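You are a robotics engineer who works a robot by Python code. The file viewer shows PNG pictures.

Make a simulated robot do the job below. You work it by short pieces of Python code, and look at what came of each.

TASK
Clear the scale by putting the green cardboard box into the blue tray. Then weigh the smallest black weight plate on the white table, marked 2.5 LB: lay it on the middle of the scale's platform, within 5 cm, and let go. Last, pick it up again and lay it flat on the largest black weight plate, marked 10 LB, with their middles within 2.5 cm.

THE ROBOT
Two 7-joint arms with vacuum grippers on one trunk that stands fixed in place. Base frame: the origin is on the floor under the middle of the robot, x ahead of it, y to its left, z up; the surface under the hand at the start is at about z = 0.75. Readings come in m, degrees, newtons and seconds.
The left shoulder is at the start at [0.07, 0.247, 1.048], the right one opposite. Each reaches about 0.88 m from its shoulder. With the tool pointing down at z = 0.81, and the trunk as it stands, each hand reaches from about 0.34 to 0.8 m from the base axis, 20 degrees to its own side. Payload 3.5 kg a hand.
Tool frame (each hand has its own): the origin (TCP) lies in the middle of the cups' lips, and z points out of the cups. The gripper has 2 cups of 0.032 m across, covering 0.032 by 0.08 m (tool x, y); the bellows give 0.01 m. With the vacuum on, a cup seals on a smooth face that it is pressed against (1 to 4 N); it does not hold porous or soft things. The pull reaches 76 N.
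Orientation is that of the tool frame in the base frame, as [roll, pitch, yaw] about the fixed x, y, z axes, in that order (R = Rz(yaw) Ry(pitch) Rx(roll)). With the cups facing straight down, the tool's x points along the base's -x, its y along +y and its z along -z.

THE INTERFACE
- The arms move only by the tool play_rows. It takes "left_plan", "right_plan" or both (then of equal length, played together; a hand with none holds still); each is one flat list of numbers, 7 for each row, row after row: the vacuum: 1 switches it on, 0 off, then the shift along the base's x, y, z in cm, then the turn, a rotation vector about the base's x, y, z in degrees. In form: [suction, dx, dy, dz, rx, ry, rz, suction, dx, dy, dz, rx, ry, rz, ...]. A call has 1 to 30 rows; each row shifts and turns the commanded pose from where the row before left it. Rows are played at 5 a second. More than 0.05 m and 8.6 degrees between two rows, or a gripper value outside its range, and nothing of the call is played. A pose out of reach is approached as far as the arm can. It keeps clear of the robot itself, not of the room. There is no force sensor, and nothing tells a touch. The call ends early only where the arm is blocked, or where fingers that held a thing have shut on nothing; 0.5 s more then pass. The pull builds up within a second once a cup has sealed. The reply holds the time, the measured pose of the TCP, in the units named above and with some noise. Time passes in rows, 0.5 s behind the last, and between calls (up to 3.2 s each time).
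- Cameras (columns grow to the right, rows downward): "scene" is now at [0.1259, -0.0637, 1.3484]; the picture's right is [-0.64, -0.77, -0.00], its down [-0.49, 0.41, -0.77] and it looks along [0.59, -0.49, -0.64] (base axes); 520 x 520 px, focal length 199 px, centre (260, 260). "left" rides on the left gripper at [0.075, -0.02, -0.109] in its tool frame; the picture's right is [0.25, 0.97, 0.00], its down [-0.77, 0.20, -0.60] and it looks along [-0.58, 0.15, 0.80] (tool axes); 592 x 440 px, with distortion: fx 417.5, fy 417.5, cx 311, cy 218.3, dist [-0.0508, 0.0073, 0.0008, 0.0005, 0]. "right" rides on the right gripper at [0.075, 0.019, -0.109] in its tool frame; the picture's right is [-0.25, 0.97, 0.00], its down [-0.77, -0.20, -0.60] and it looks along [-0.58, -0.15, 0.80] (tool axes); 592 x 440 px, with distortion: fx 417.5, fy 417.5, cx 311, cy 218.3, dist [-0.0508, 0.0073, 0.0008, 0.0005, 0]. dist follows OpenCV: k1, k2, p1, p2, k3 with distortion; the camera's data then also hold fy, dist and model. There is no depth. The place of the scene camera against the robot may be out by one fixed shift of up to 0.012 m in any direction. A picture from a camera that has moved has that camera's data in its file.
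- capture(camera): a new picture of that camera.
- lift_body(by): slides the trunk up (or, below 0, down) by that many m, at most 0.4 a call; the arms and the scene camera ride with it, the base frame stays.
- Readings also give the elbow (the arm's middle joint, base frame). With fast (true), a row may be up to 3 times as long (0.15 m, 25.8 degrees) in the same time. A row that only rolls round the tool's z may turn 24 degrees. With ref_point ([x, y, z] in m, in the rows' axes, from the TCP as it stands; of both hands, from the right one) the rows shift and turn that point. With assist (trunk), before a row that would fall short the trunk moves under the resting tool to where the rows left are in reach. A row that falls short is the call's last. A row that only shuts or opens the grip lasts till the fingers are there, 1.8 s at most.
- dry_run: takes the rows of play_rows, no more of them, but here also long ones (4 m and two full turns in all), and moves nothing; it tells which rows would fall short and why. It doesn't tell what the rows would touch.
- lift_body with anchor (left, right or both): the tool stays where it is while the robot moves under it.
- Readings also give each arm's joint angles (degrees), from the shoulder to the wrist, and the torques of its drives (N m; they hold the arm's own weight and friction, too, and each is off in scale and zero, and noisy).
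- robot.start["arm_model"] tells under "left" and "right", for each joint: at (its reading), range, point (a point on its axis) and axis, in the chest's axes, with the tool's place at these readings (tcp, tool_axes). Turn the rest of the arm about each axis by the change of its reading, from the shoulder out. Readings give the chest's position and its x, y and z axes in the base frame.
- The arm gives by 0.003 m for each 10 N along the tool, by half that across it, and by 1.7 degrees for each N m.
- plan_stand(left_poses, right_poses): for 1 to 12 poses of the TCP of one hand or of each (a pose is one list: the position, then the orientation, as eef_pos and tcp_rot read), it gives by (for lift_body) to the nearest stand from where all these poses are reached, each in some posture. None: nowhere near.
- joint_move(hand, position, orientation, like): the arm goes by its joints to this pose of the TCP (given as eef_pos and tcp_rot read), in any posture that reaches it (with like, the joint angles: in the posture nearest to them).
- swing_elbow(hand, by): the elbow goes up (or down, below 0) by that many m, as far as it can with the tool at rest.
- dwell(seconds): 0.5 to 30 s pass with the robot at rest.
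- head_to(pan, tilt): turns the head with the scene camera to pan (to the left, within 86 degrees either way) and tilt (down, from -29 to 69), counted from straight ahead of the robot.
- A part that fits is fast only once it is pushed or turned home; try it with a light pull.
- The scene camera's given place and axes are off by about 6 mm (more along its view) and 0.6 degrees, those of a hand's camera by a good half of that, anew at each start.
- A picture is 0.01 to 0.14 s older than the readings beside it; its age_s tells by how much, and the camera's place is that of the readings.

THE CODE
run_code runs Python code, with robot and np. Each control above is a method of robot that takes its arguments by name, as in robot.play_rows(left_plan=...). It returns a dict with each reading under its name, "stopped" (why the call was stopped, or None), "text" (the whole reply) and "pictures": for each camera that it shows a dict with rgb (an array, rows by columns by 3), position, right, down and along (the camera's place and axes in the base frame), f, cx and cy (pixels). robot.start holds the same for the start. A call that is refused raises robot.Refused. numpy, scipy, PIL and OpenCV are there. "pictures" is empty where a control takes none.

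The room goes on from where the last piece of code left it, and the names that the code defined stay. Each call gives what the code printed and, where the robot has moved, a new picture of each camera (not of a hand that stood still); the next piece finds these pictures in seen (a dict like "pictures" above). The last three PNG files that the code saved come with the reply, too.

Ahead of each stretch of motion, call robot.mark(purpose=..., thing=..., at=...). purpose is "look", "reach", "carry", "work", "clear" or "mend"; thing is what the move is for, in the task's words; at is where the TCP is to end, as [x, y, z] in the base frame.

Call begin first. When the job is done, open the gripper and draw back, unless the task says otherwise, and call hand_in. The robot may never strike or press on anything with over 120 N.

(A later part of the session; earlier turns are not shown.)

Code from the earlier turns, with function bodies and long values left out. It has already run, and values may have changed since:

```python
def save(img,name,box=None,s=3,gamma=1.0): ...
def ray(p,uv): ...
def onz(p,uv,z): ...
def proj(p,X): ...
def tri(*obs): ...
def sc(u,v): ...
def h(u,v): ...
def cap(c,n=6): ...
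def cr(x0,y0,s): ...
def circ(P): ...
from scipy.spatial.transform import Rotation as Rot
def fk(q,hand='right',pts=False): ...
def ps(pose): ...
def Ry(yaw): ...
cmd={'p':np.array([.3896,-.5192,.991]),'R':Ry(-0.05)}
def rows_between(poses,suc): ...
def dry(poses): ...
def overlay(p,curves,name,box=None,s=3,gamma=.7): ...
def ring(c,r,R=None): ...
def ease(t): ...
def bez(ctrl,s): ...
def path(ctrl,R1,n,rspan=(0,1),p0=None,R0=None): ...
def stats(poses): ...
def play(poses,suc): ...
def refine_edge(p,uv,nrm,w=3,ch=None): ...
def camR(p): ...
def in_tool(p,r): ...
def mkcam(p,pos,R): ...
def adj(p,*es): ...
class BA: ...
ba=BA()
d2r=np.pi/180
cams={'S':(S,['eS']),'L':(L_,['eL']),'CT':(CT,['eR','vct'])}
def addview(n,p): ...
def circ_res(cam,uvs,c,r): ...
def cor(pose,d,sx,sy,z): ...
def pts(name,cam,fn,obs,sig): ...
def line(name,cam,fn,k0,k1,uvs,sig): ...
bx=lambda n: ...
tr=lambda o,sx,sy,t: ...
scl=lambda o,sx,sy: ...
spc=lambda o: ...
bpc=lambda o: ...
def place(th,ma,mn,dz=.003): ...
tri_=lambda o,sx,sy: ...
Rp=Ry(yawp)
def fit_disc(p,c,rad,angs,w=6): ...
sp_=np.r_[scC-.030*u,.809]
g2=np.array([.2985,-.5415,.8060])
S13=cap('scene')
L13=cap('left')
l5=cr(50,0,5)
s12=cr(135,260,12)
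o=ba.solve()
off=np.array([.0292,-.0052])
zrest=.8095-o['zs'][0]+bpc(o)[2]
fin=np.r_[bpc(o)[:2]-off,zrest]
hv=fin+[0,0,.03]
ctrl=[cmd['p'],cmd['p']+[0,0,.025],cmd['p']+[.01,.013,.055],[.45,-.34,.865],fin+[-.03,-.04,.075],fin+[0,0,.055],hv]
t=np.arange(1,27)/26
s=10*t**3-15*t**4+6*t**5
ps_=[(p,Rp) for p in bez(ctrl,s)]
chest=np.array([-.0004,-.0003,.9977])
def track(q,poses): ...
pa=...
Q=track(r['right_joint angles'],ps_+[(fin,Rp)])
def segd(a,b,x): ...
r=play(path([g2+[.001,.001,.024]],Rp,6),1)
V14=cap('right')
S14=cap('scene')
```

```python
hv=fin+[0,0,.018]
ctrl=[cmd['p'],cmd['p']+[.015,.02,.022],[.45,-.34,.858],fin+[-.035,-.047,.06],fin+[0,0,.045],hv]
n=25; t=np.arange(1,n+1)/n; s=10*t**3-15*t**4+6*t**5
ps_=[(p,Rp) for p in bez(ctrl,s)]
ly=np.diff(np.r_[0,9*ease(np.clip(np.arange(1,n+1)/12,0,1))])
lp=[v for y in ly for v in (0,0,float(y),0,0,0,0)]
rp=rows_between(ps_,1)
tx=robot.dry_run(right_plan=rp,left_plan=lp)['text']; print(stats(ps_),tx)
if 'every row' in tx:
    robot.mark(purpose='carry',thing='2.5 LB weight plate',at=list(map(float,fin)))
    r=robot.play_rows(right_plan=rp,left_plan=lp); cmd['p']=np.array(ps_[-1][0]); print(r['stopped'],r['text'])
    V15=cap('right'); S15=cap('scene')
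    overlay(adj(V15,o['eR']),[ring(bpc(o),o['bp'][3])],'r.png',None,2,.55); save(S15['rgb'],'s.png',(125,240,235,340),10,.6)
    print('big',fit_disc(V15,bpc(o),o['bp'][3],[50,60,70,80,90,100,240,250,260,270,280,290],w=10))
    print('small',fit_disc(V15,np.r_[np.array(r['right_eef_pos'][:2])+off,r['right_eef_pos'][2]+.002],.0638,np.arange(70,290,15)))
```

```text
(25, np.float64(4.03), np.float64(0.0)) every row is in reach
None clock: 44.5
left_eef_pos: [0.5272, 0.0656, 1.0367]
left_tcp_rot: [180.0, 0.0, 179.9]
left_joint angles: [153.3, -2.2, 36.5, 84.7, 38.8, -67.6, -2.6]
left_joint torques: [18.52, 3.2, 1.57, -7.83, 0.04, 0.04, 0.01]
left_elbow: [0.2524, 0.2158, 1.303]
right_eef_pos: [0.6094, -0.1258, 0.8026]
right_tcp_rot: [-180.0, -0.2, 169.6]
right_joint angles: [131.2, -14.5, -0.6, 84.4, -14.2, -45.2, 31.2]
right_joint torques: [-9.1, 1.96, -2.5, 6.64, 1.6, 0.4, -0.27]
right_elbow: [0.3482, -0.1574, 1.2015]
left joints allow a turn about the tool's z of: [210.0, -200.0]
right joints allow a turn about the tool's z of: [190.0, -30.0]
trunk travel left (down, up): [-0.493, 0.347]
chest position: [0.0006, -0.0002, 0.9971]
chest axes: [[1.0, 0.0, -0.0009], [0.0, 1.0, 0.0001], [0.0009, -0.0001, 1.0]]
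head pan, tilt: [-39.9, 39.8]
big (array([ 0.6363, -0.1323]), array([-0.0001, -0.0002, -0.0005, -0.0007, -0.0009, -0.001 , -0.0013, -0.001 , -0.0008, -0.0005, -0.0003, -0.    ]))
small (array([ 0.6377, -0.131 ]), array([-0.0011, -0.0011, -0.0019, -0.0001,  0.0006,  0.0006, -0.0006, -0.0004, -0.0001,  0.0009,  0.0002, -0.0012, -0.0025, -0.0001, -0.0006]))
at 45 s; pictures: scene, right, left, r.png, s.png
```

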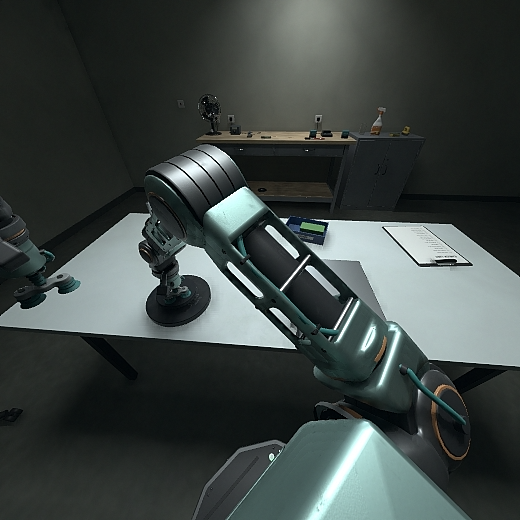

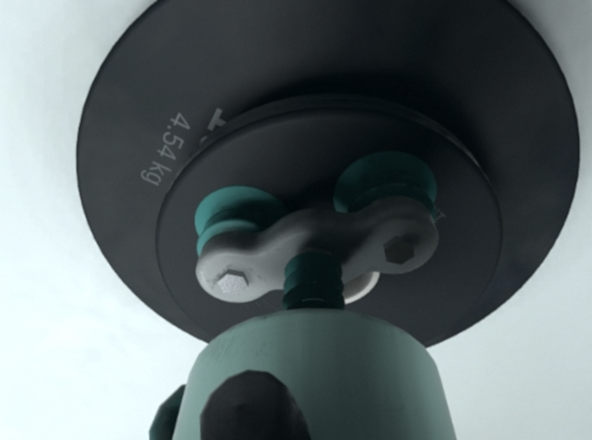

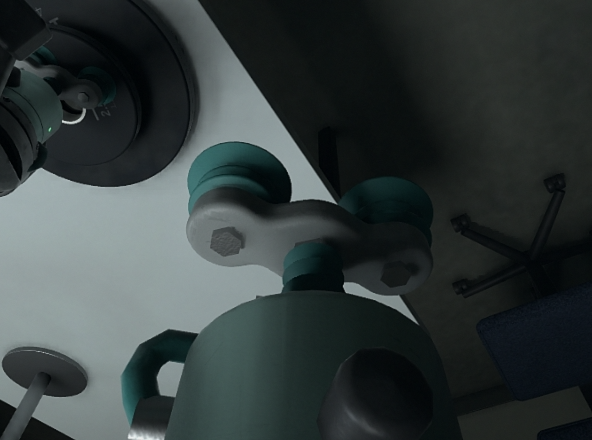

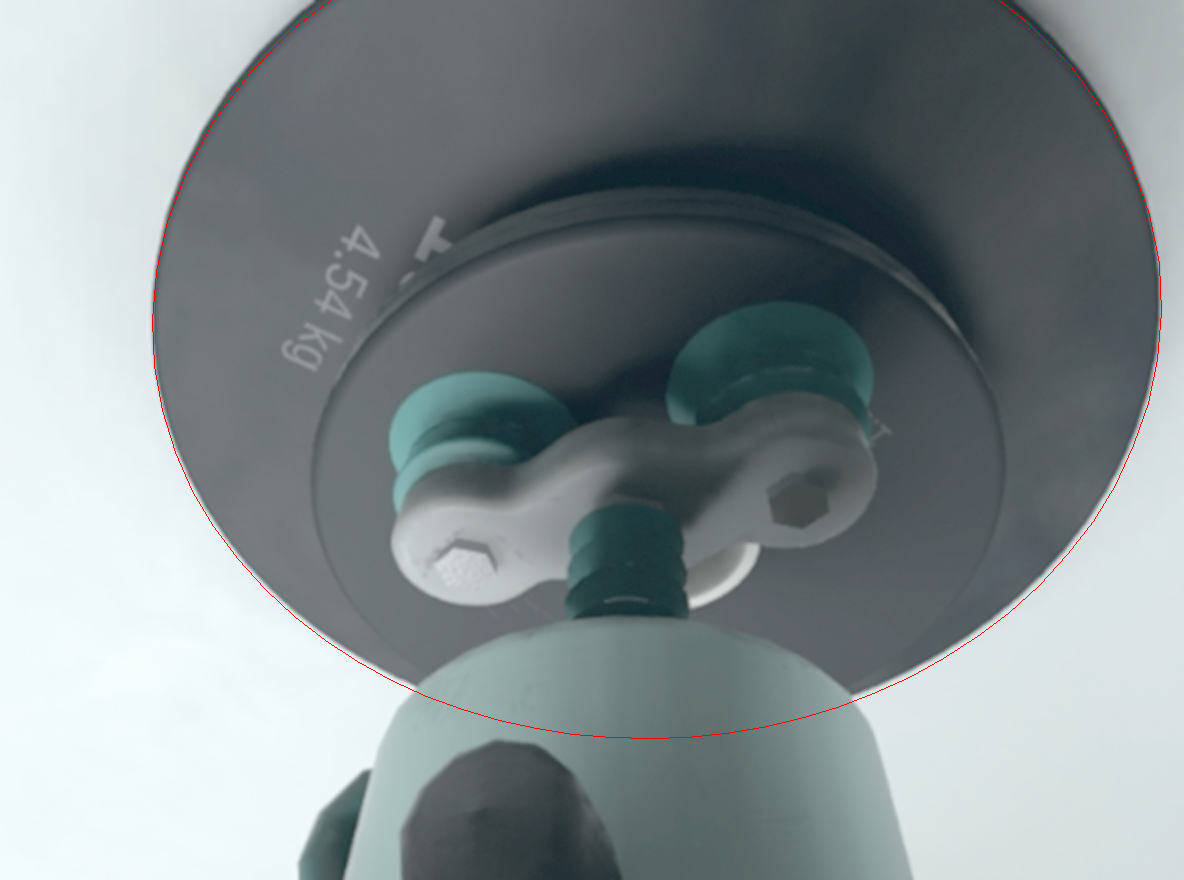

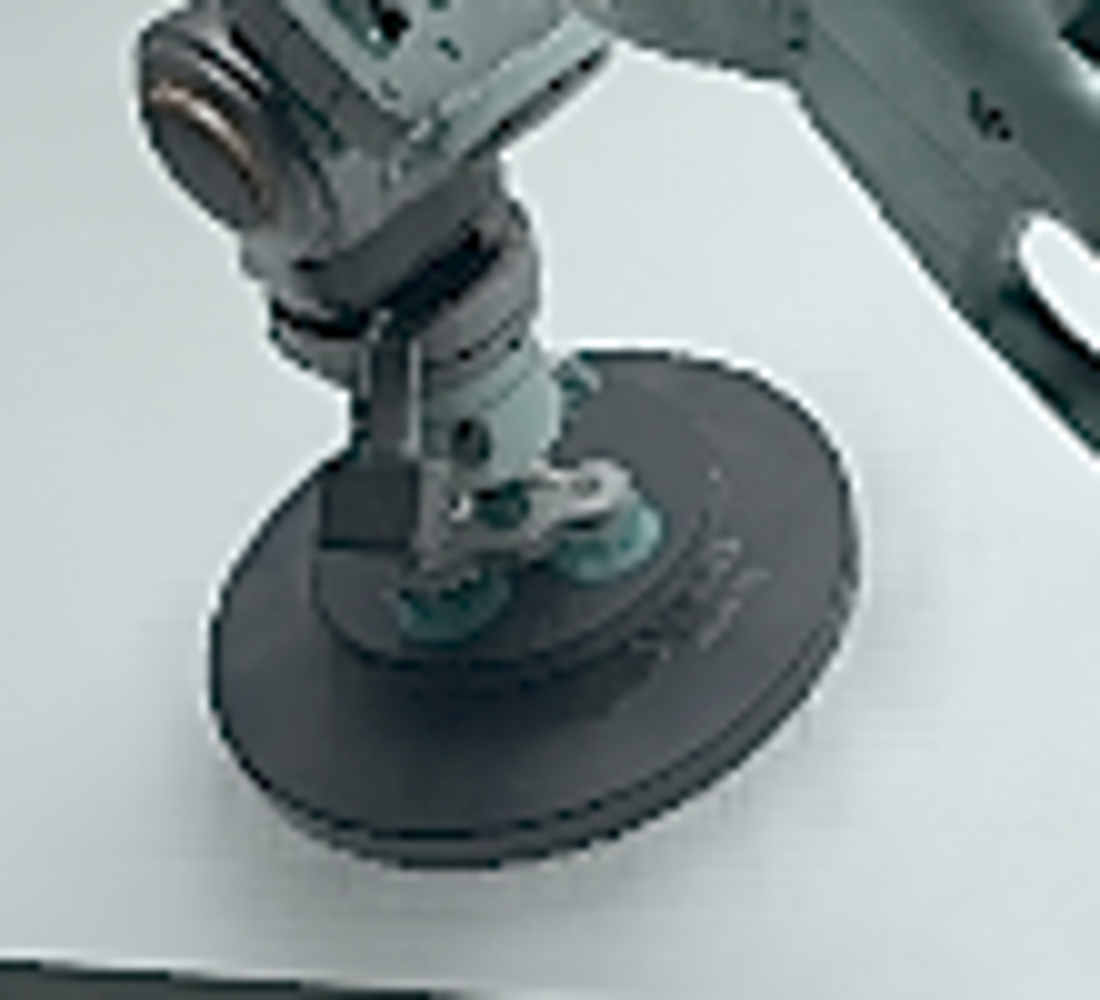

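```python
fin2=fin+[-.0015,-.001,-.001]
robot.mark(purpose='carry',thing='2.5 LB weight plate',at=list(map(float,fin2)))
r=play(path([fin2],Rp,6),1)
V16=cap('right'); S16=cap('scene'); L16=cap('left')
overlay(adj(V16,o['eR']),[ring(bpc(o),o['bp'][3])],'r.png',None,2,.55); save(S16['rgb'],'s.png',(125,240,235,340),10,.6); save(L16['rgb'],'l.png',(0,0,230,210),5,.5)
```

```text
stopped None | cmd [ 0.6087 -0.1289  0.7835] [-180.       0.     169.597]
clock: 45.8
left_eef_pos: [0.5272, 0.0654, 1.0359]
left_tcp_rot: [180.0, 0.0, 179.9]
left_joint angles: [153.3, -2.2, 36.5, 84.7, 38.8, -67.5, -2.5]
left_joint torques: [17.82, 3.22, 1.58, -7.72, 0.01, 0.06, 0.01]
left_elbow: [0.2524, 0.2158, 1.303]
right_eef_pos: [0.6087, -0.1277, 0.7879]
right_tcp_rot: [179.8, 0.8, 169.6]
right_joint angles: [129.9, -14.8, -0.9, 85.2, -13.7, -42.2, 30.7]
right_joint torques: [-15.58, 1.45, -1.88, 9.87, 1.69, -0.1, -0.29]
right_elbow: [0.3551, -0.1561, 1.1955]
right joints allow a turn about the tool's z of: [190.0, -30.0]
trunk travel left (down, up): [-0.493, 0.347]
chest position: [0.0008, 0.0001, 0.9982]
chest axes: [[1.0, 0.0, -0.0001], [0.0, 1.0, -0.0002], [0.0001, 0.0002, 1.0]]
head pan, tilt: [-39.9, 39.8]
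at 46 s; pictures: scene, right, r.png, s.png, l.png
```

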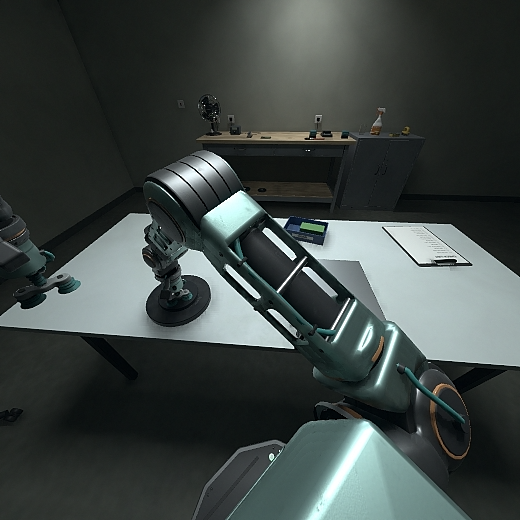

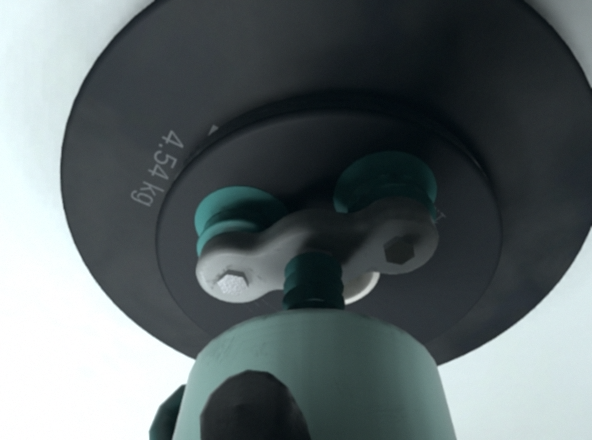

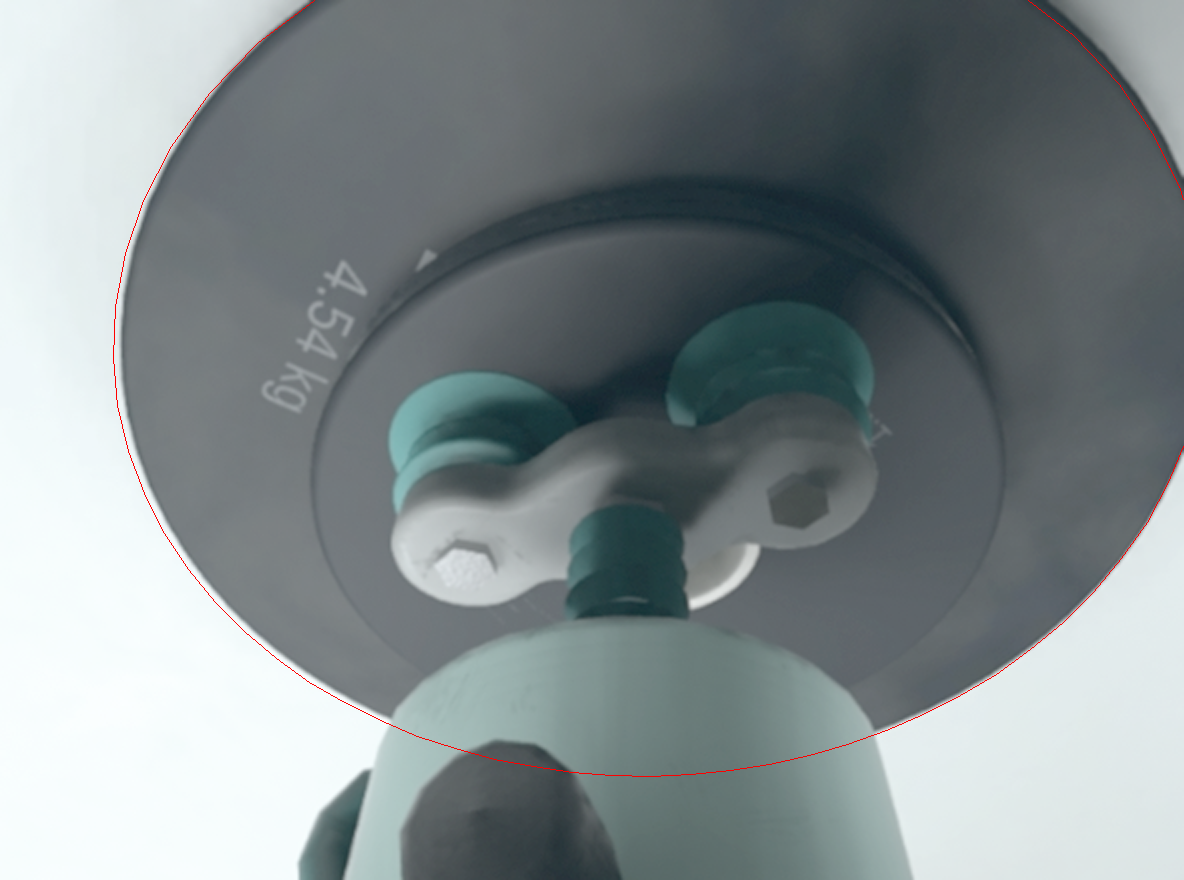

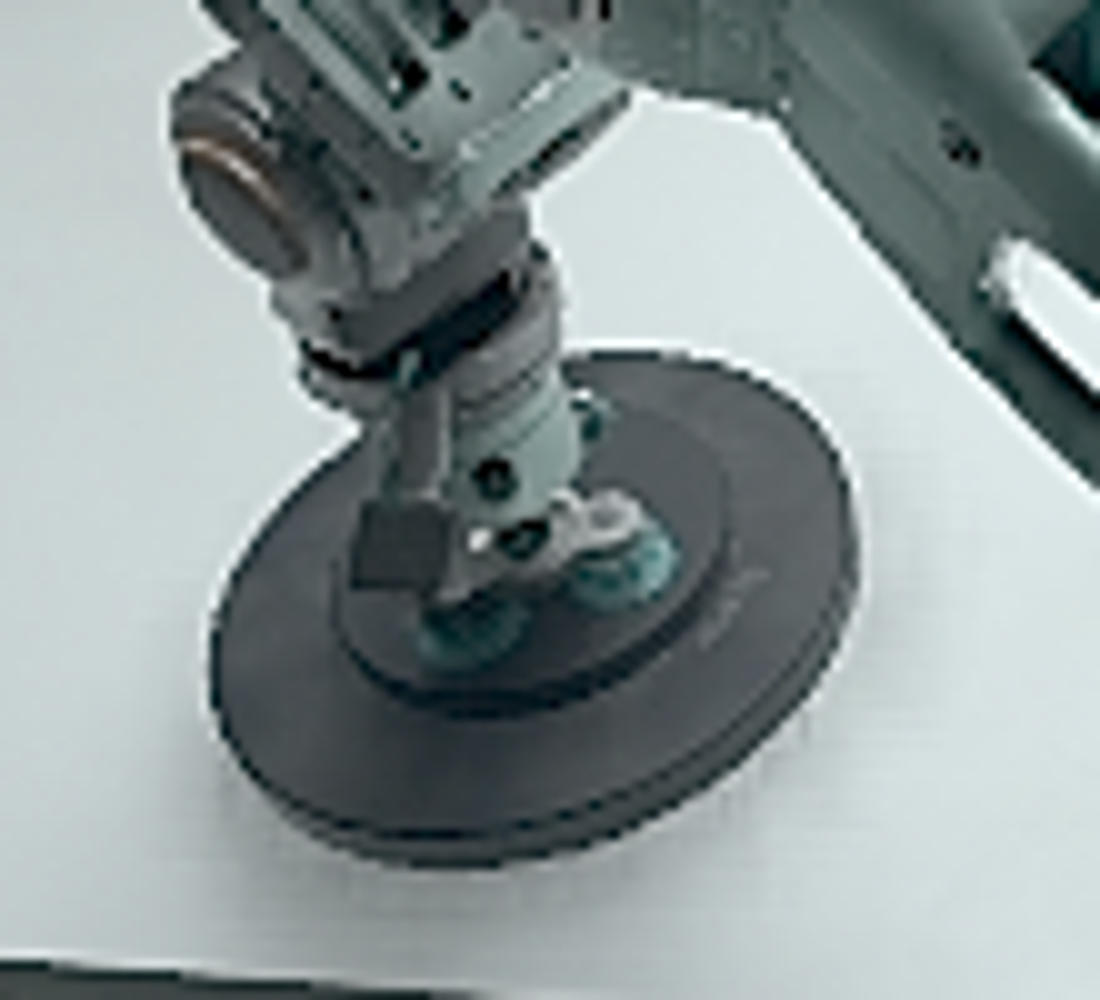

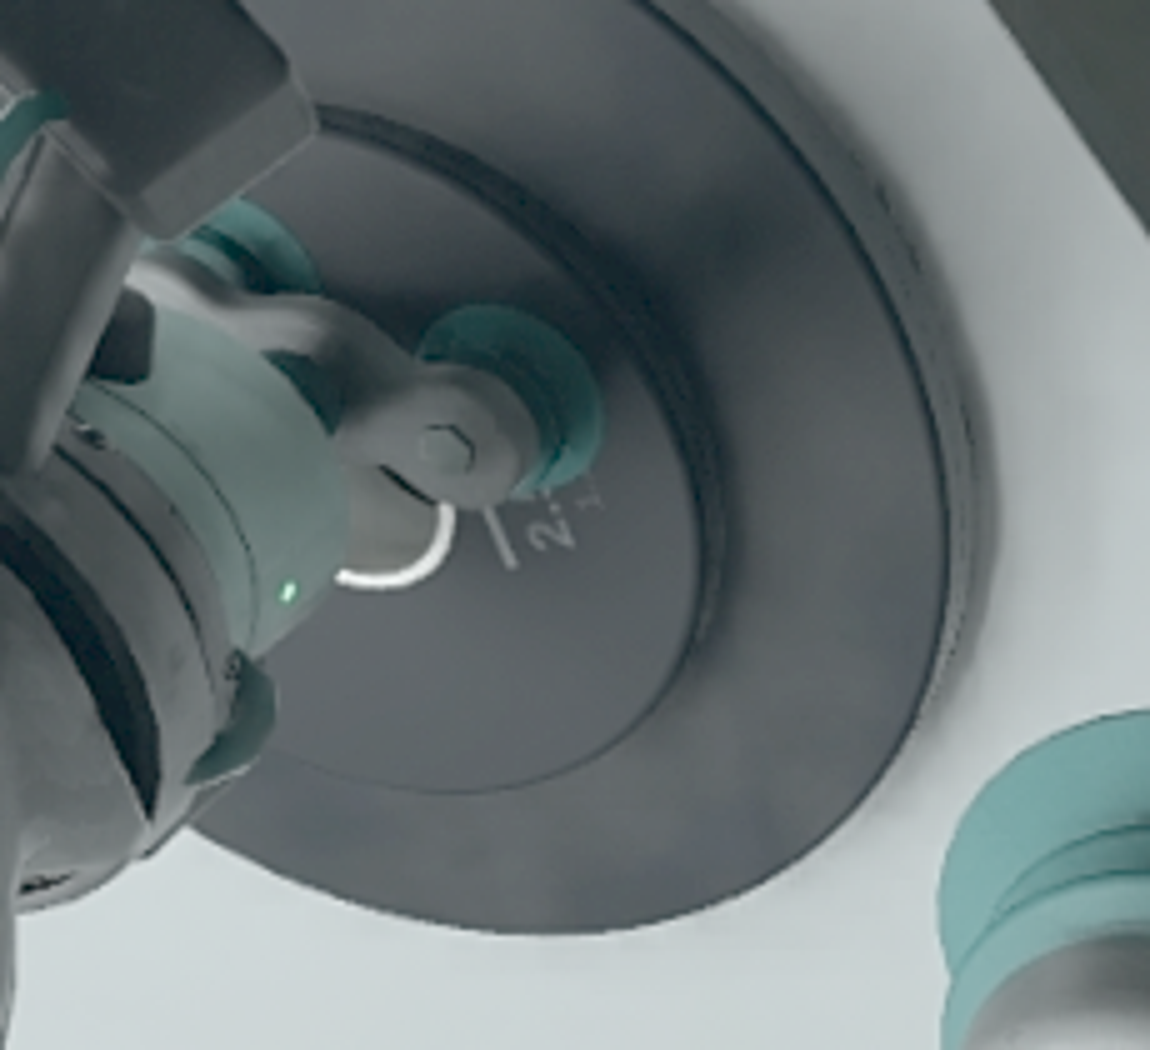

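```python
up=fin2+[-.01,-.05,.15]
robot.mark(purpose='clear',thing='2.5 LB weight plate',at=list(map(float,up)))
ps_=[(fin2,Rp)]*4+path([fin2+[0,0,.07],up],Rp,9); print(stats(ps_),dry(ps_))
r=play(ps_,0)
V17=cap('right'); S17=cap('scene'); L17=cap('left')
cb,rb=fit_disc(V17,bpc(o),o['bp'][3],[10,20,30,40,50,60,70,80,90,100,240,250,260,270,280,290],w=8)
cs,rs=fit_disc(V17,np.r_[cb,.786],.0192,np.arange(0,360,30),w=1.5)
print('big',cb,rb); print('small',cs,rs)
overlay(adj(V17,o['eR']),[ring(np.r_[cb,bpc(o)[2]],o['bp'][3]),ring(np.r_[cb,.786],.0638),ring(np.r_[cb,.786],.0192)],'r.png',None,2,.55)
save(S17['rgb'],'s.png',(110,190,400,360),4,.7); save(L17['rgb'],'l.png',(0,0,230,210),5,.5)
```

```text
(13, np.float64(2.79), np.float64(0.0)) every row is in reach
stopped None | cmd [ 0.5987 -0.1789  0.9335] [-180.       0.     169.597]
clock: 49.7
left_eef_pos: [0.5272, 0.0651, 1.036]
left_tcp_rot: [180.0, 0.0, 179.9]
left_joint angles: [153.3, -2.2, 36.5, 84.7, 38.8, -67.6, -2.6]
left_joint torques: [18.15, 2.85, 1.43, -8.02, 0.03, -0.02, 0.0]
left_elbow: [0.2524, 0.2158, 1.303]
right_eef_pos: [0.5996, -0.1759, 0.9324]
right_tcp_rot: [-179.9, 0.1, 169.7]
right_joint angles: [144.8, -8.9, -2.6, 85.7, -16.6, -57.9, 27.6]
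right_joint torques: [17.31, 2.69, -1.08, -6.96, 0.08, 0.02, 0.0]
right_elbow: [0.2985, -0.1964, 1.2714]
right joints allow a turn about the tool's z of: [200.0, -70.0]
trunk travel left (down, up): [-0.493, 0.347]
chest position: [0.0008, -0.0001, 0.9979]
chest axes: [[1.0, 0.0, -0.0001], [0.0, 1.0, 0.0], [0.0001, 0.0, 1.0]]
head pan, tilt: [-39.9, 39.8]
big [ 0.6378 -0.1327] [ 0.      0.0001  0.     -0.0001 -0.0001 -0.0001 -0.0002 -0.0002 -0.0004 -0.0002 -0.0003 -0.0002 -0.0002 -0.0001 -0.    ]
small [ 0.6372 -0.1336] [-0.0001 -0.0001  0.0001 -0.     -0.0001 -0.0001 -0.     -0.     -0.0001  0.0001 -0.0001 -0.0001]
at 50 s; pictures: scene, right, r.png, s.png, l.png
```

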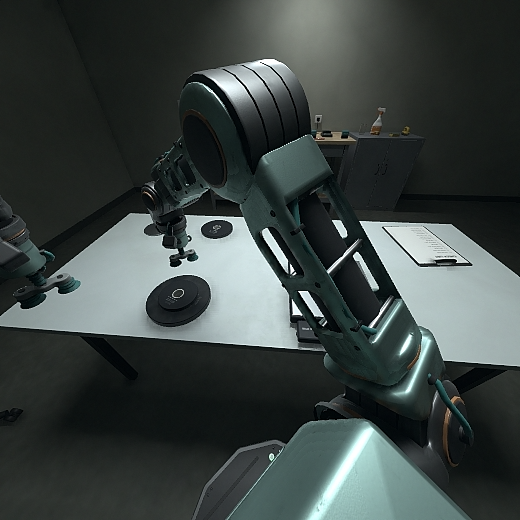

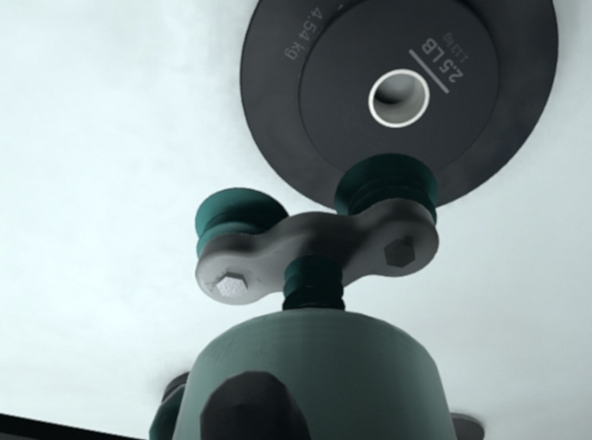

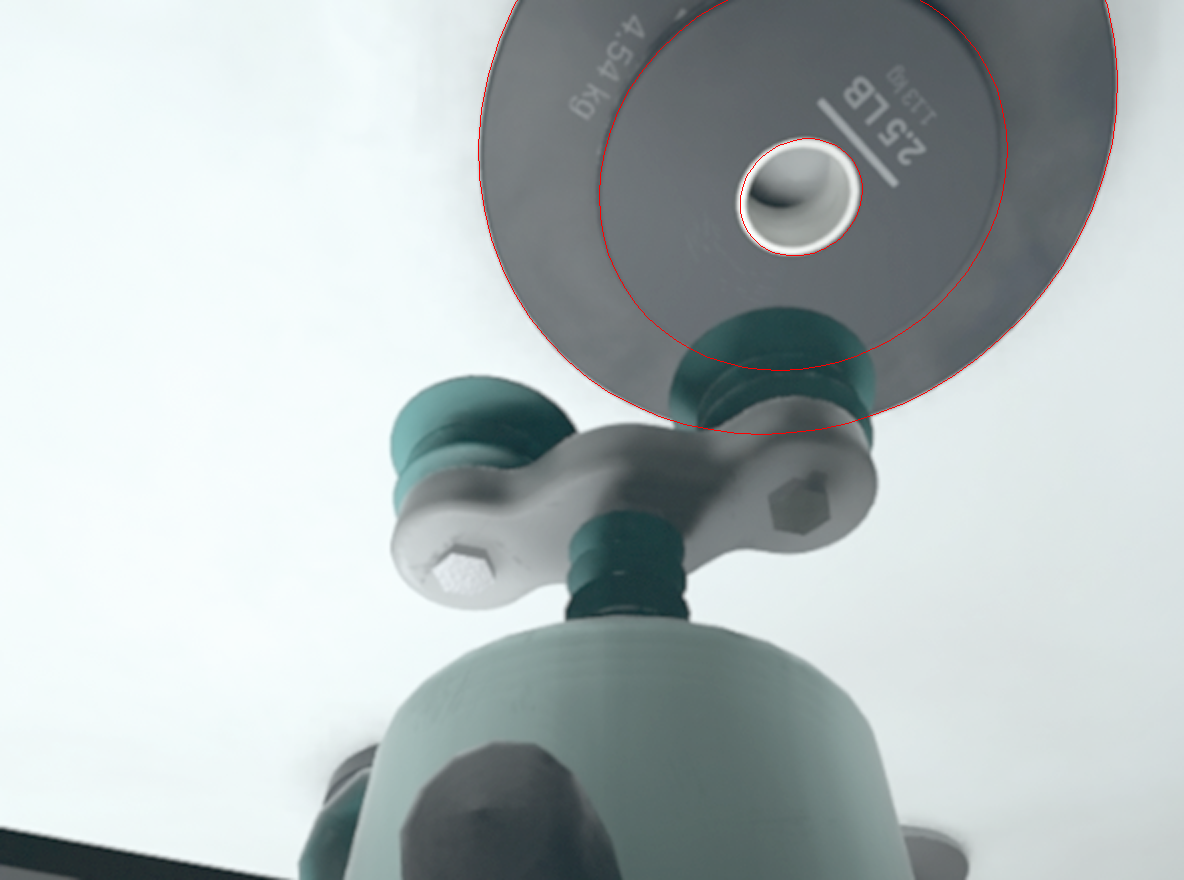

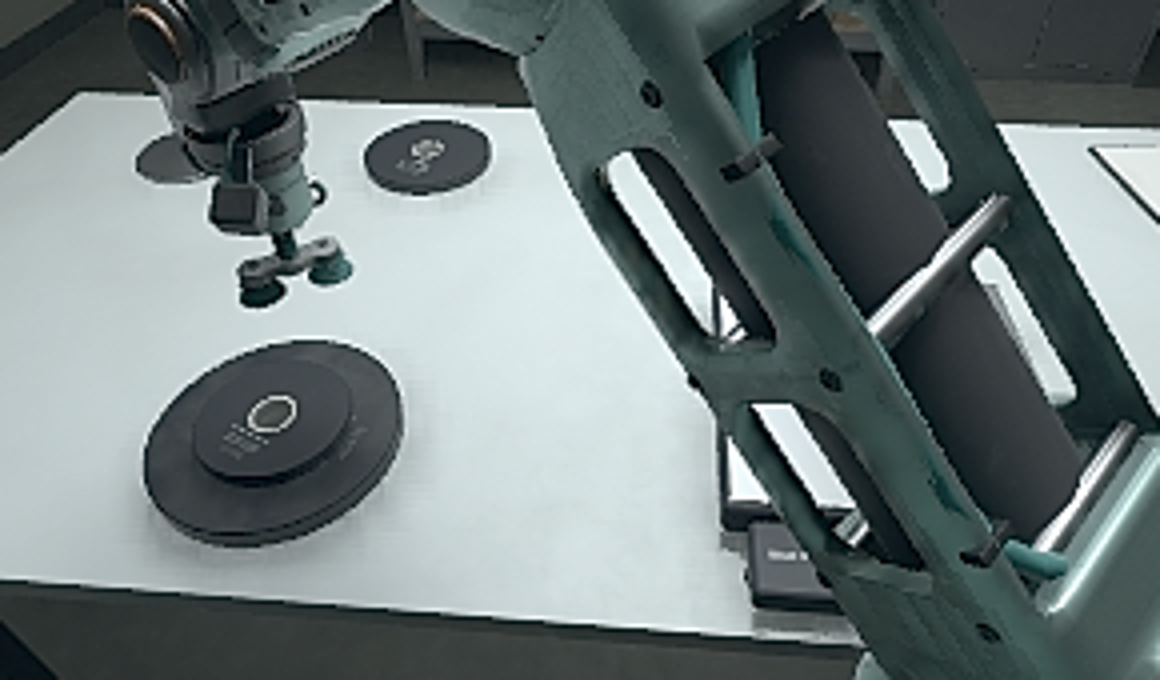

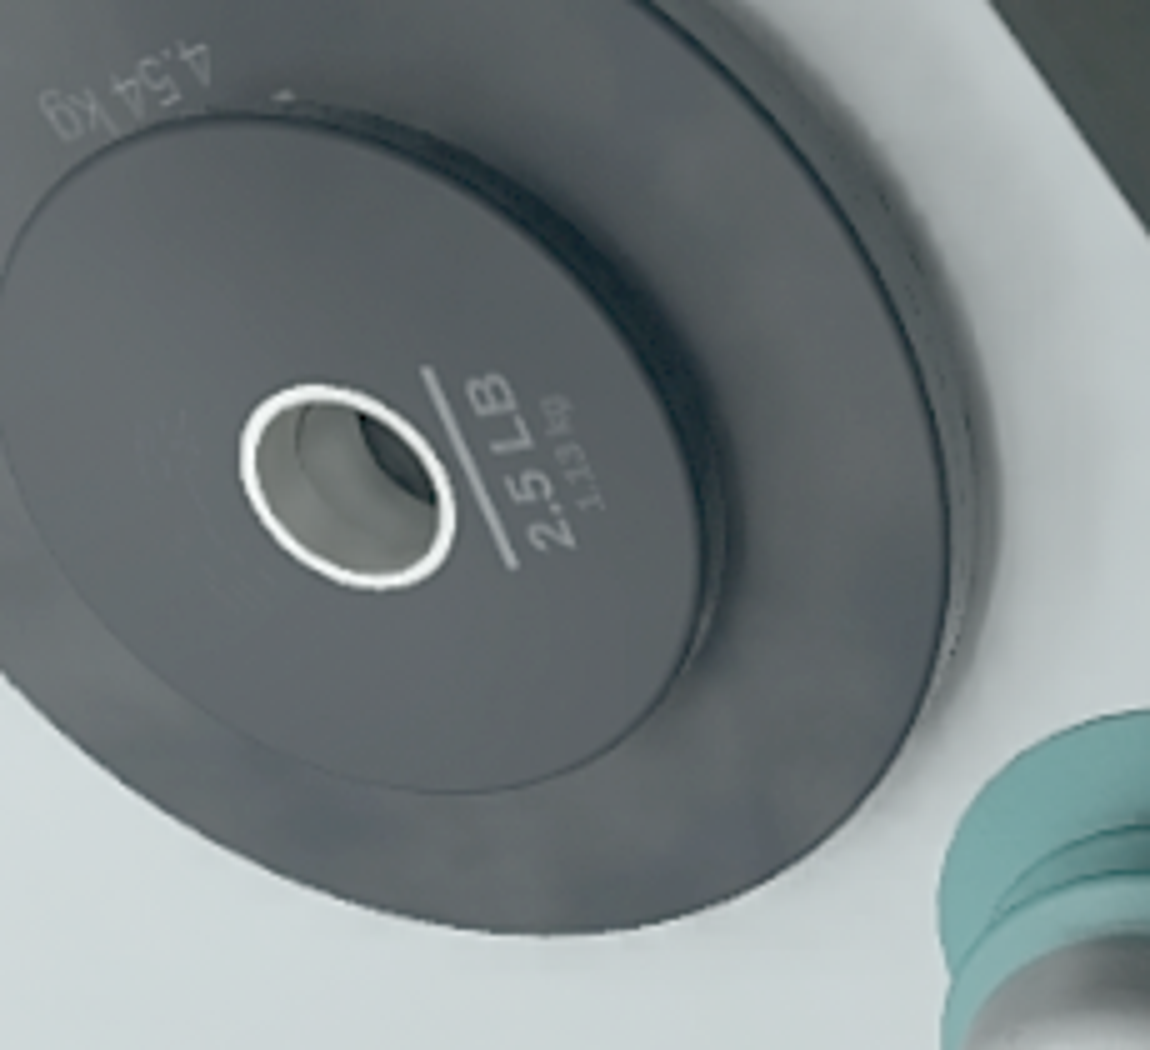

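Request:
hand_in()

```text
Handed in.
```

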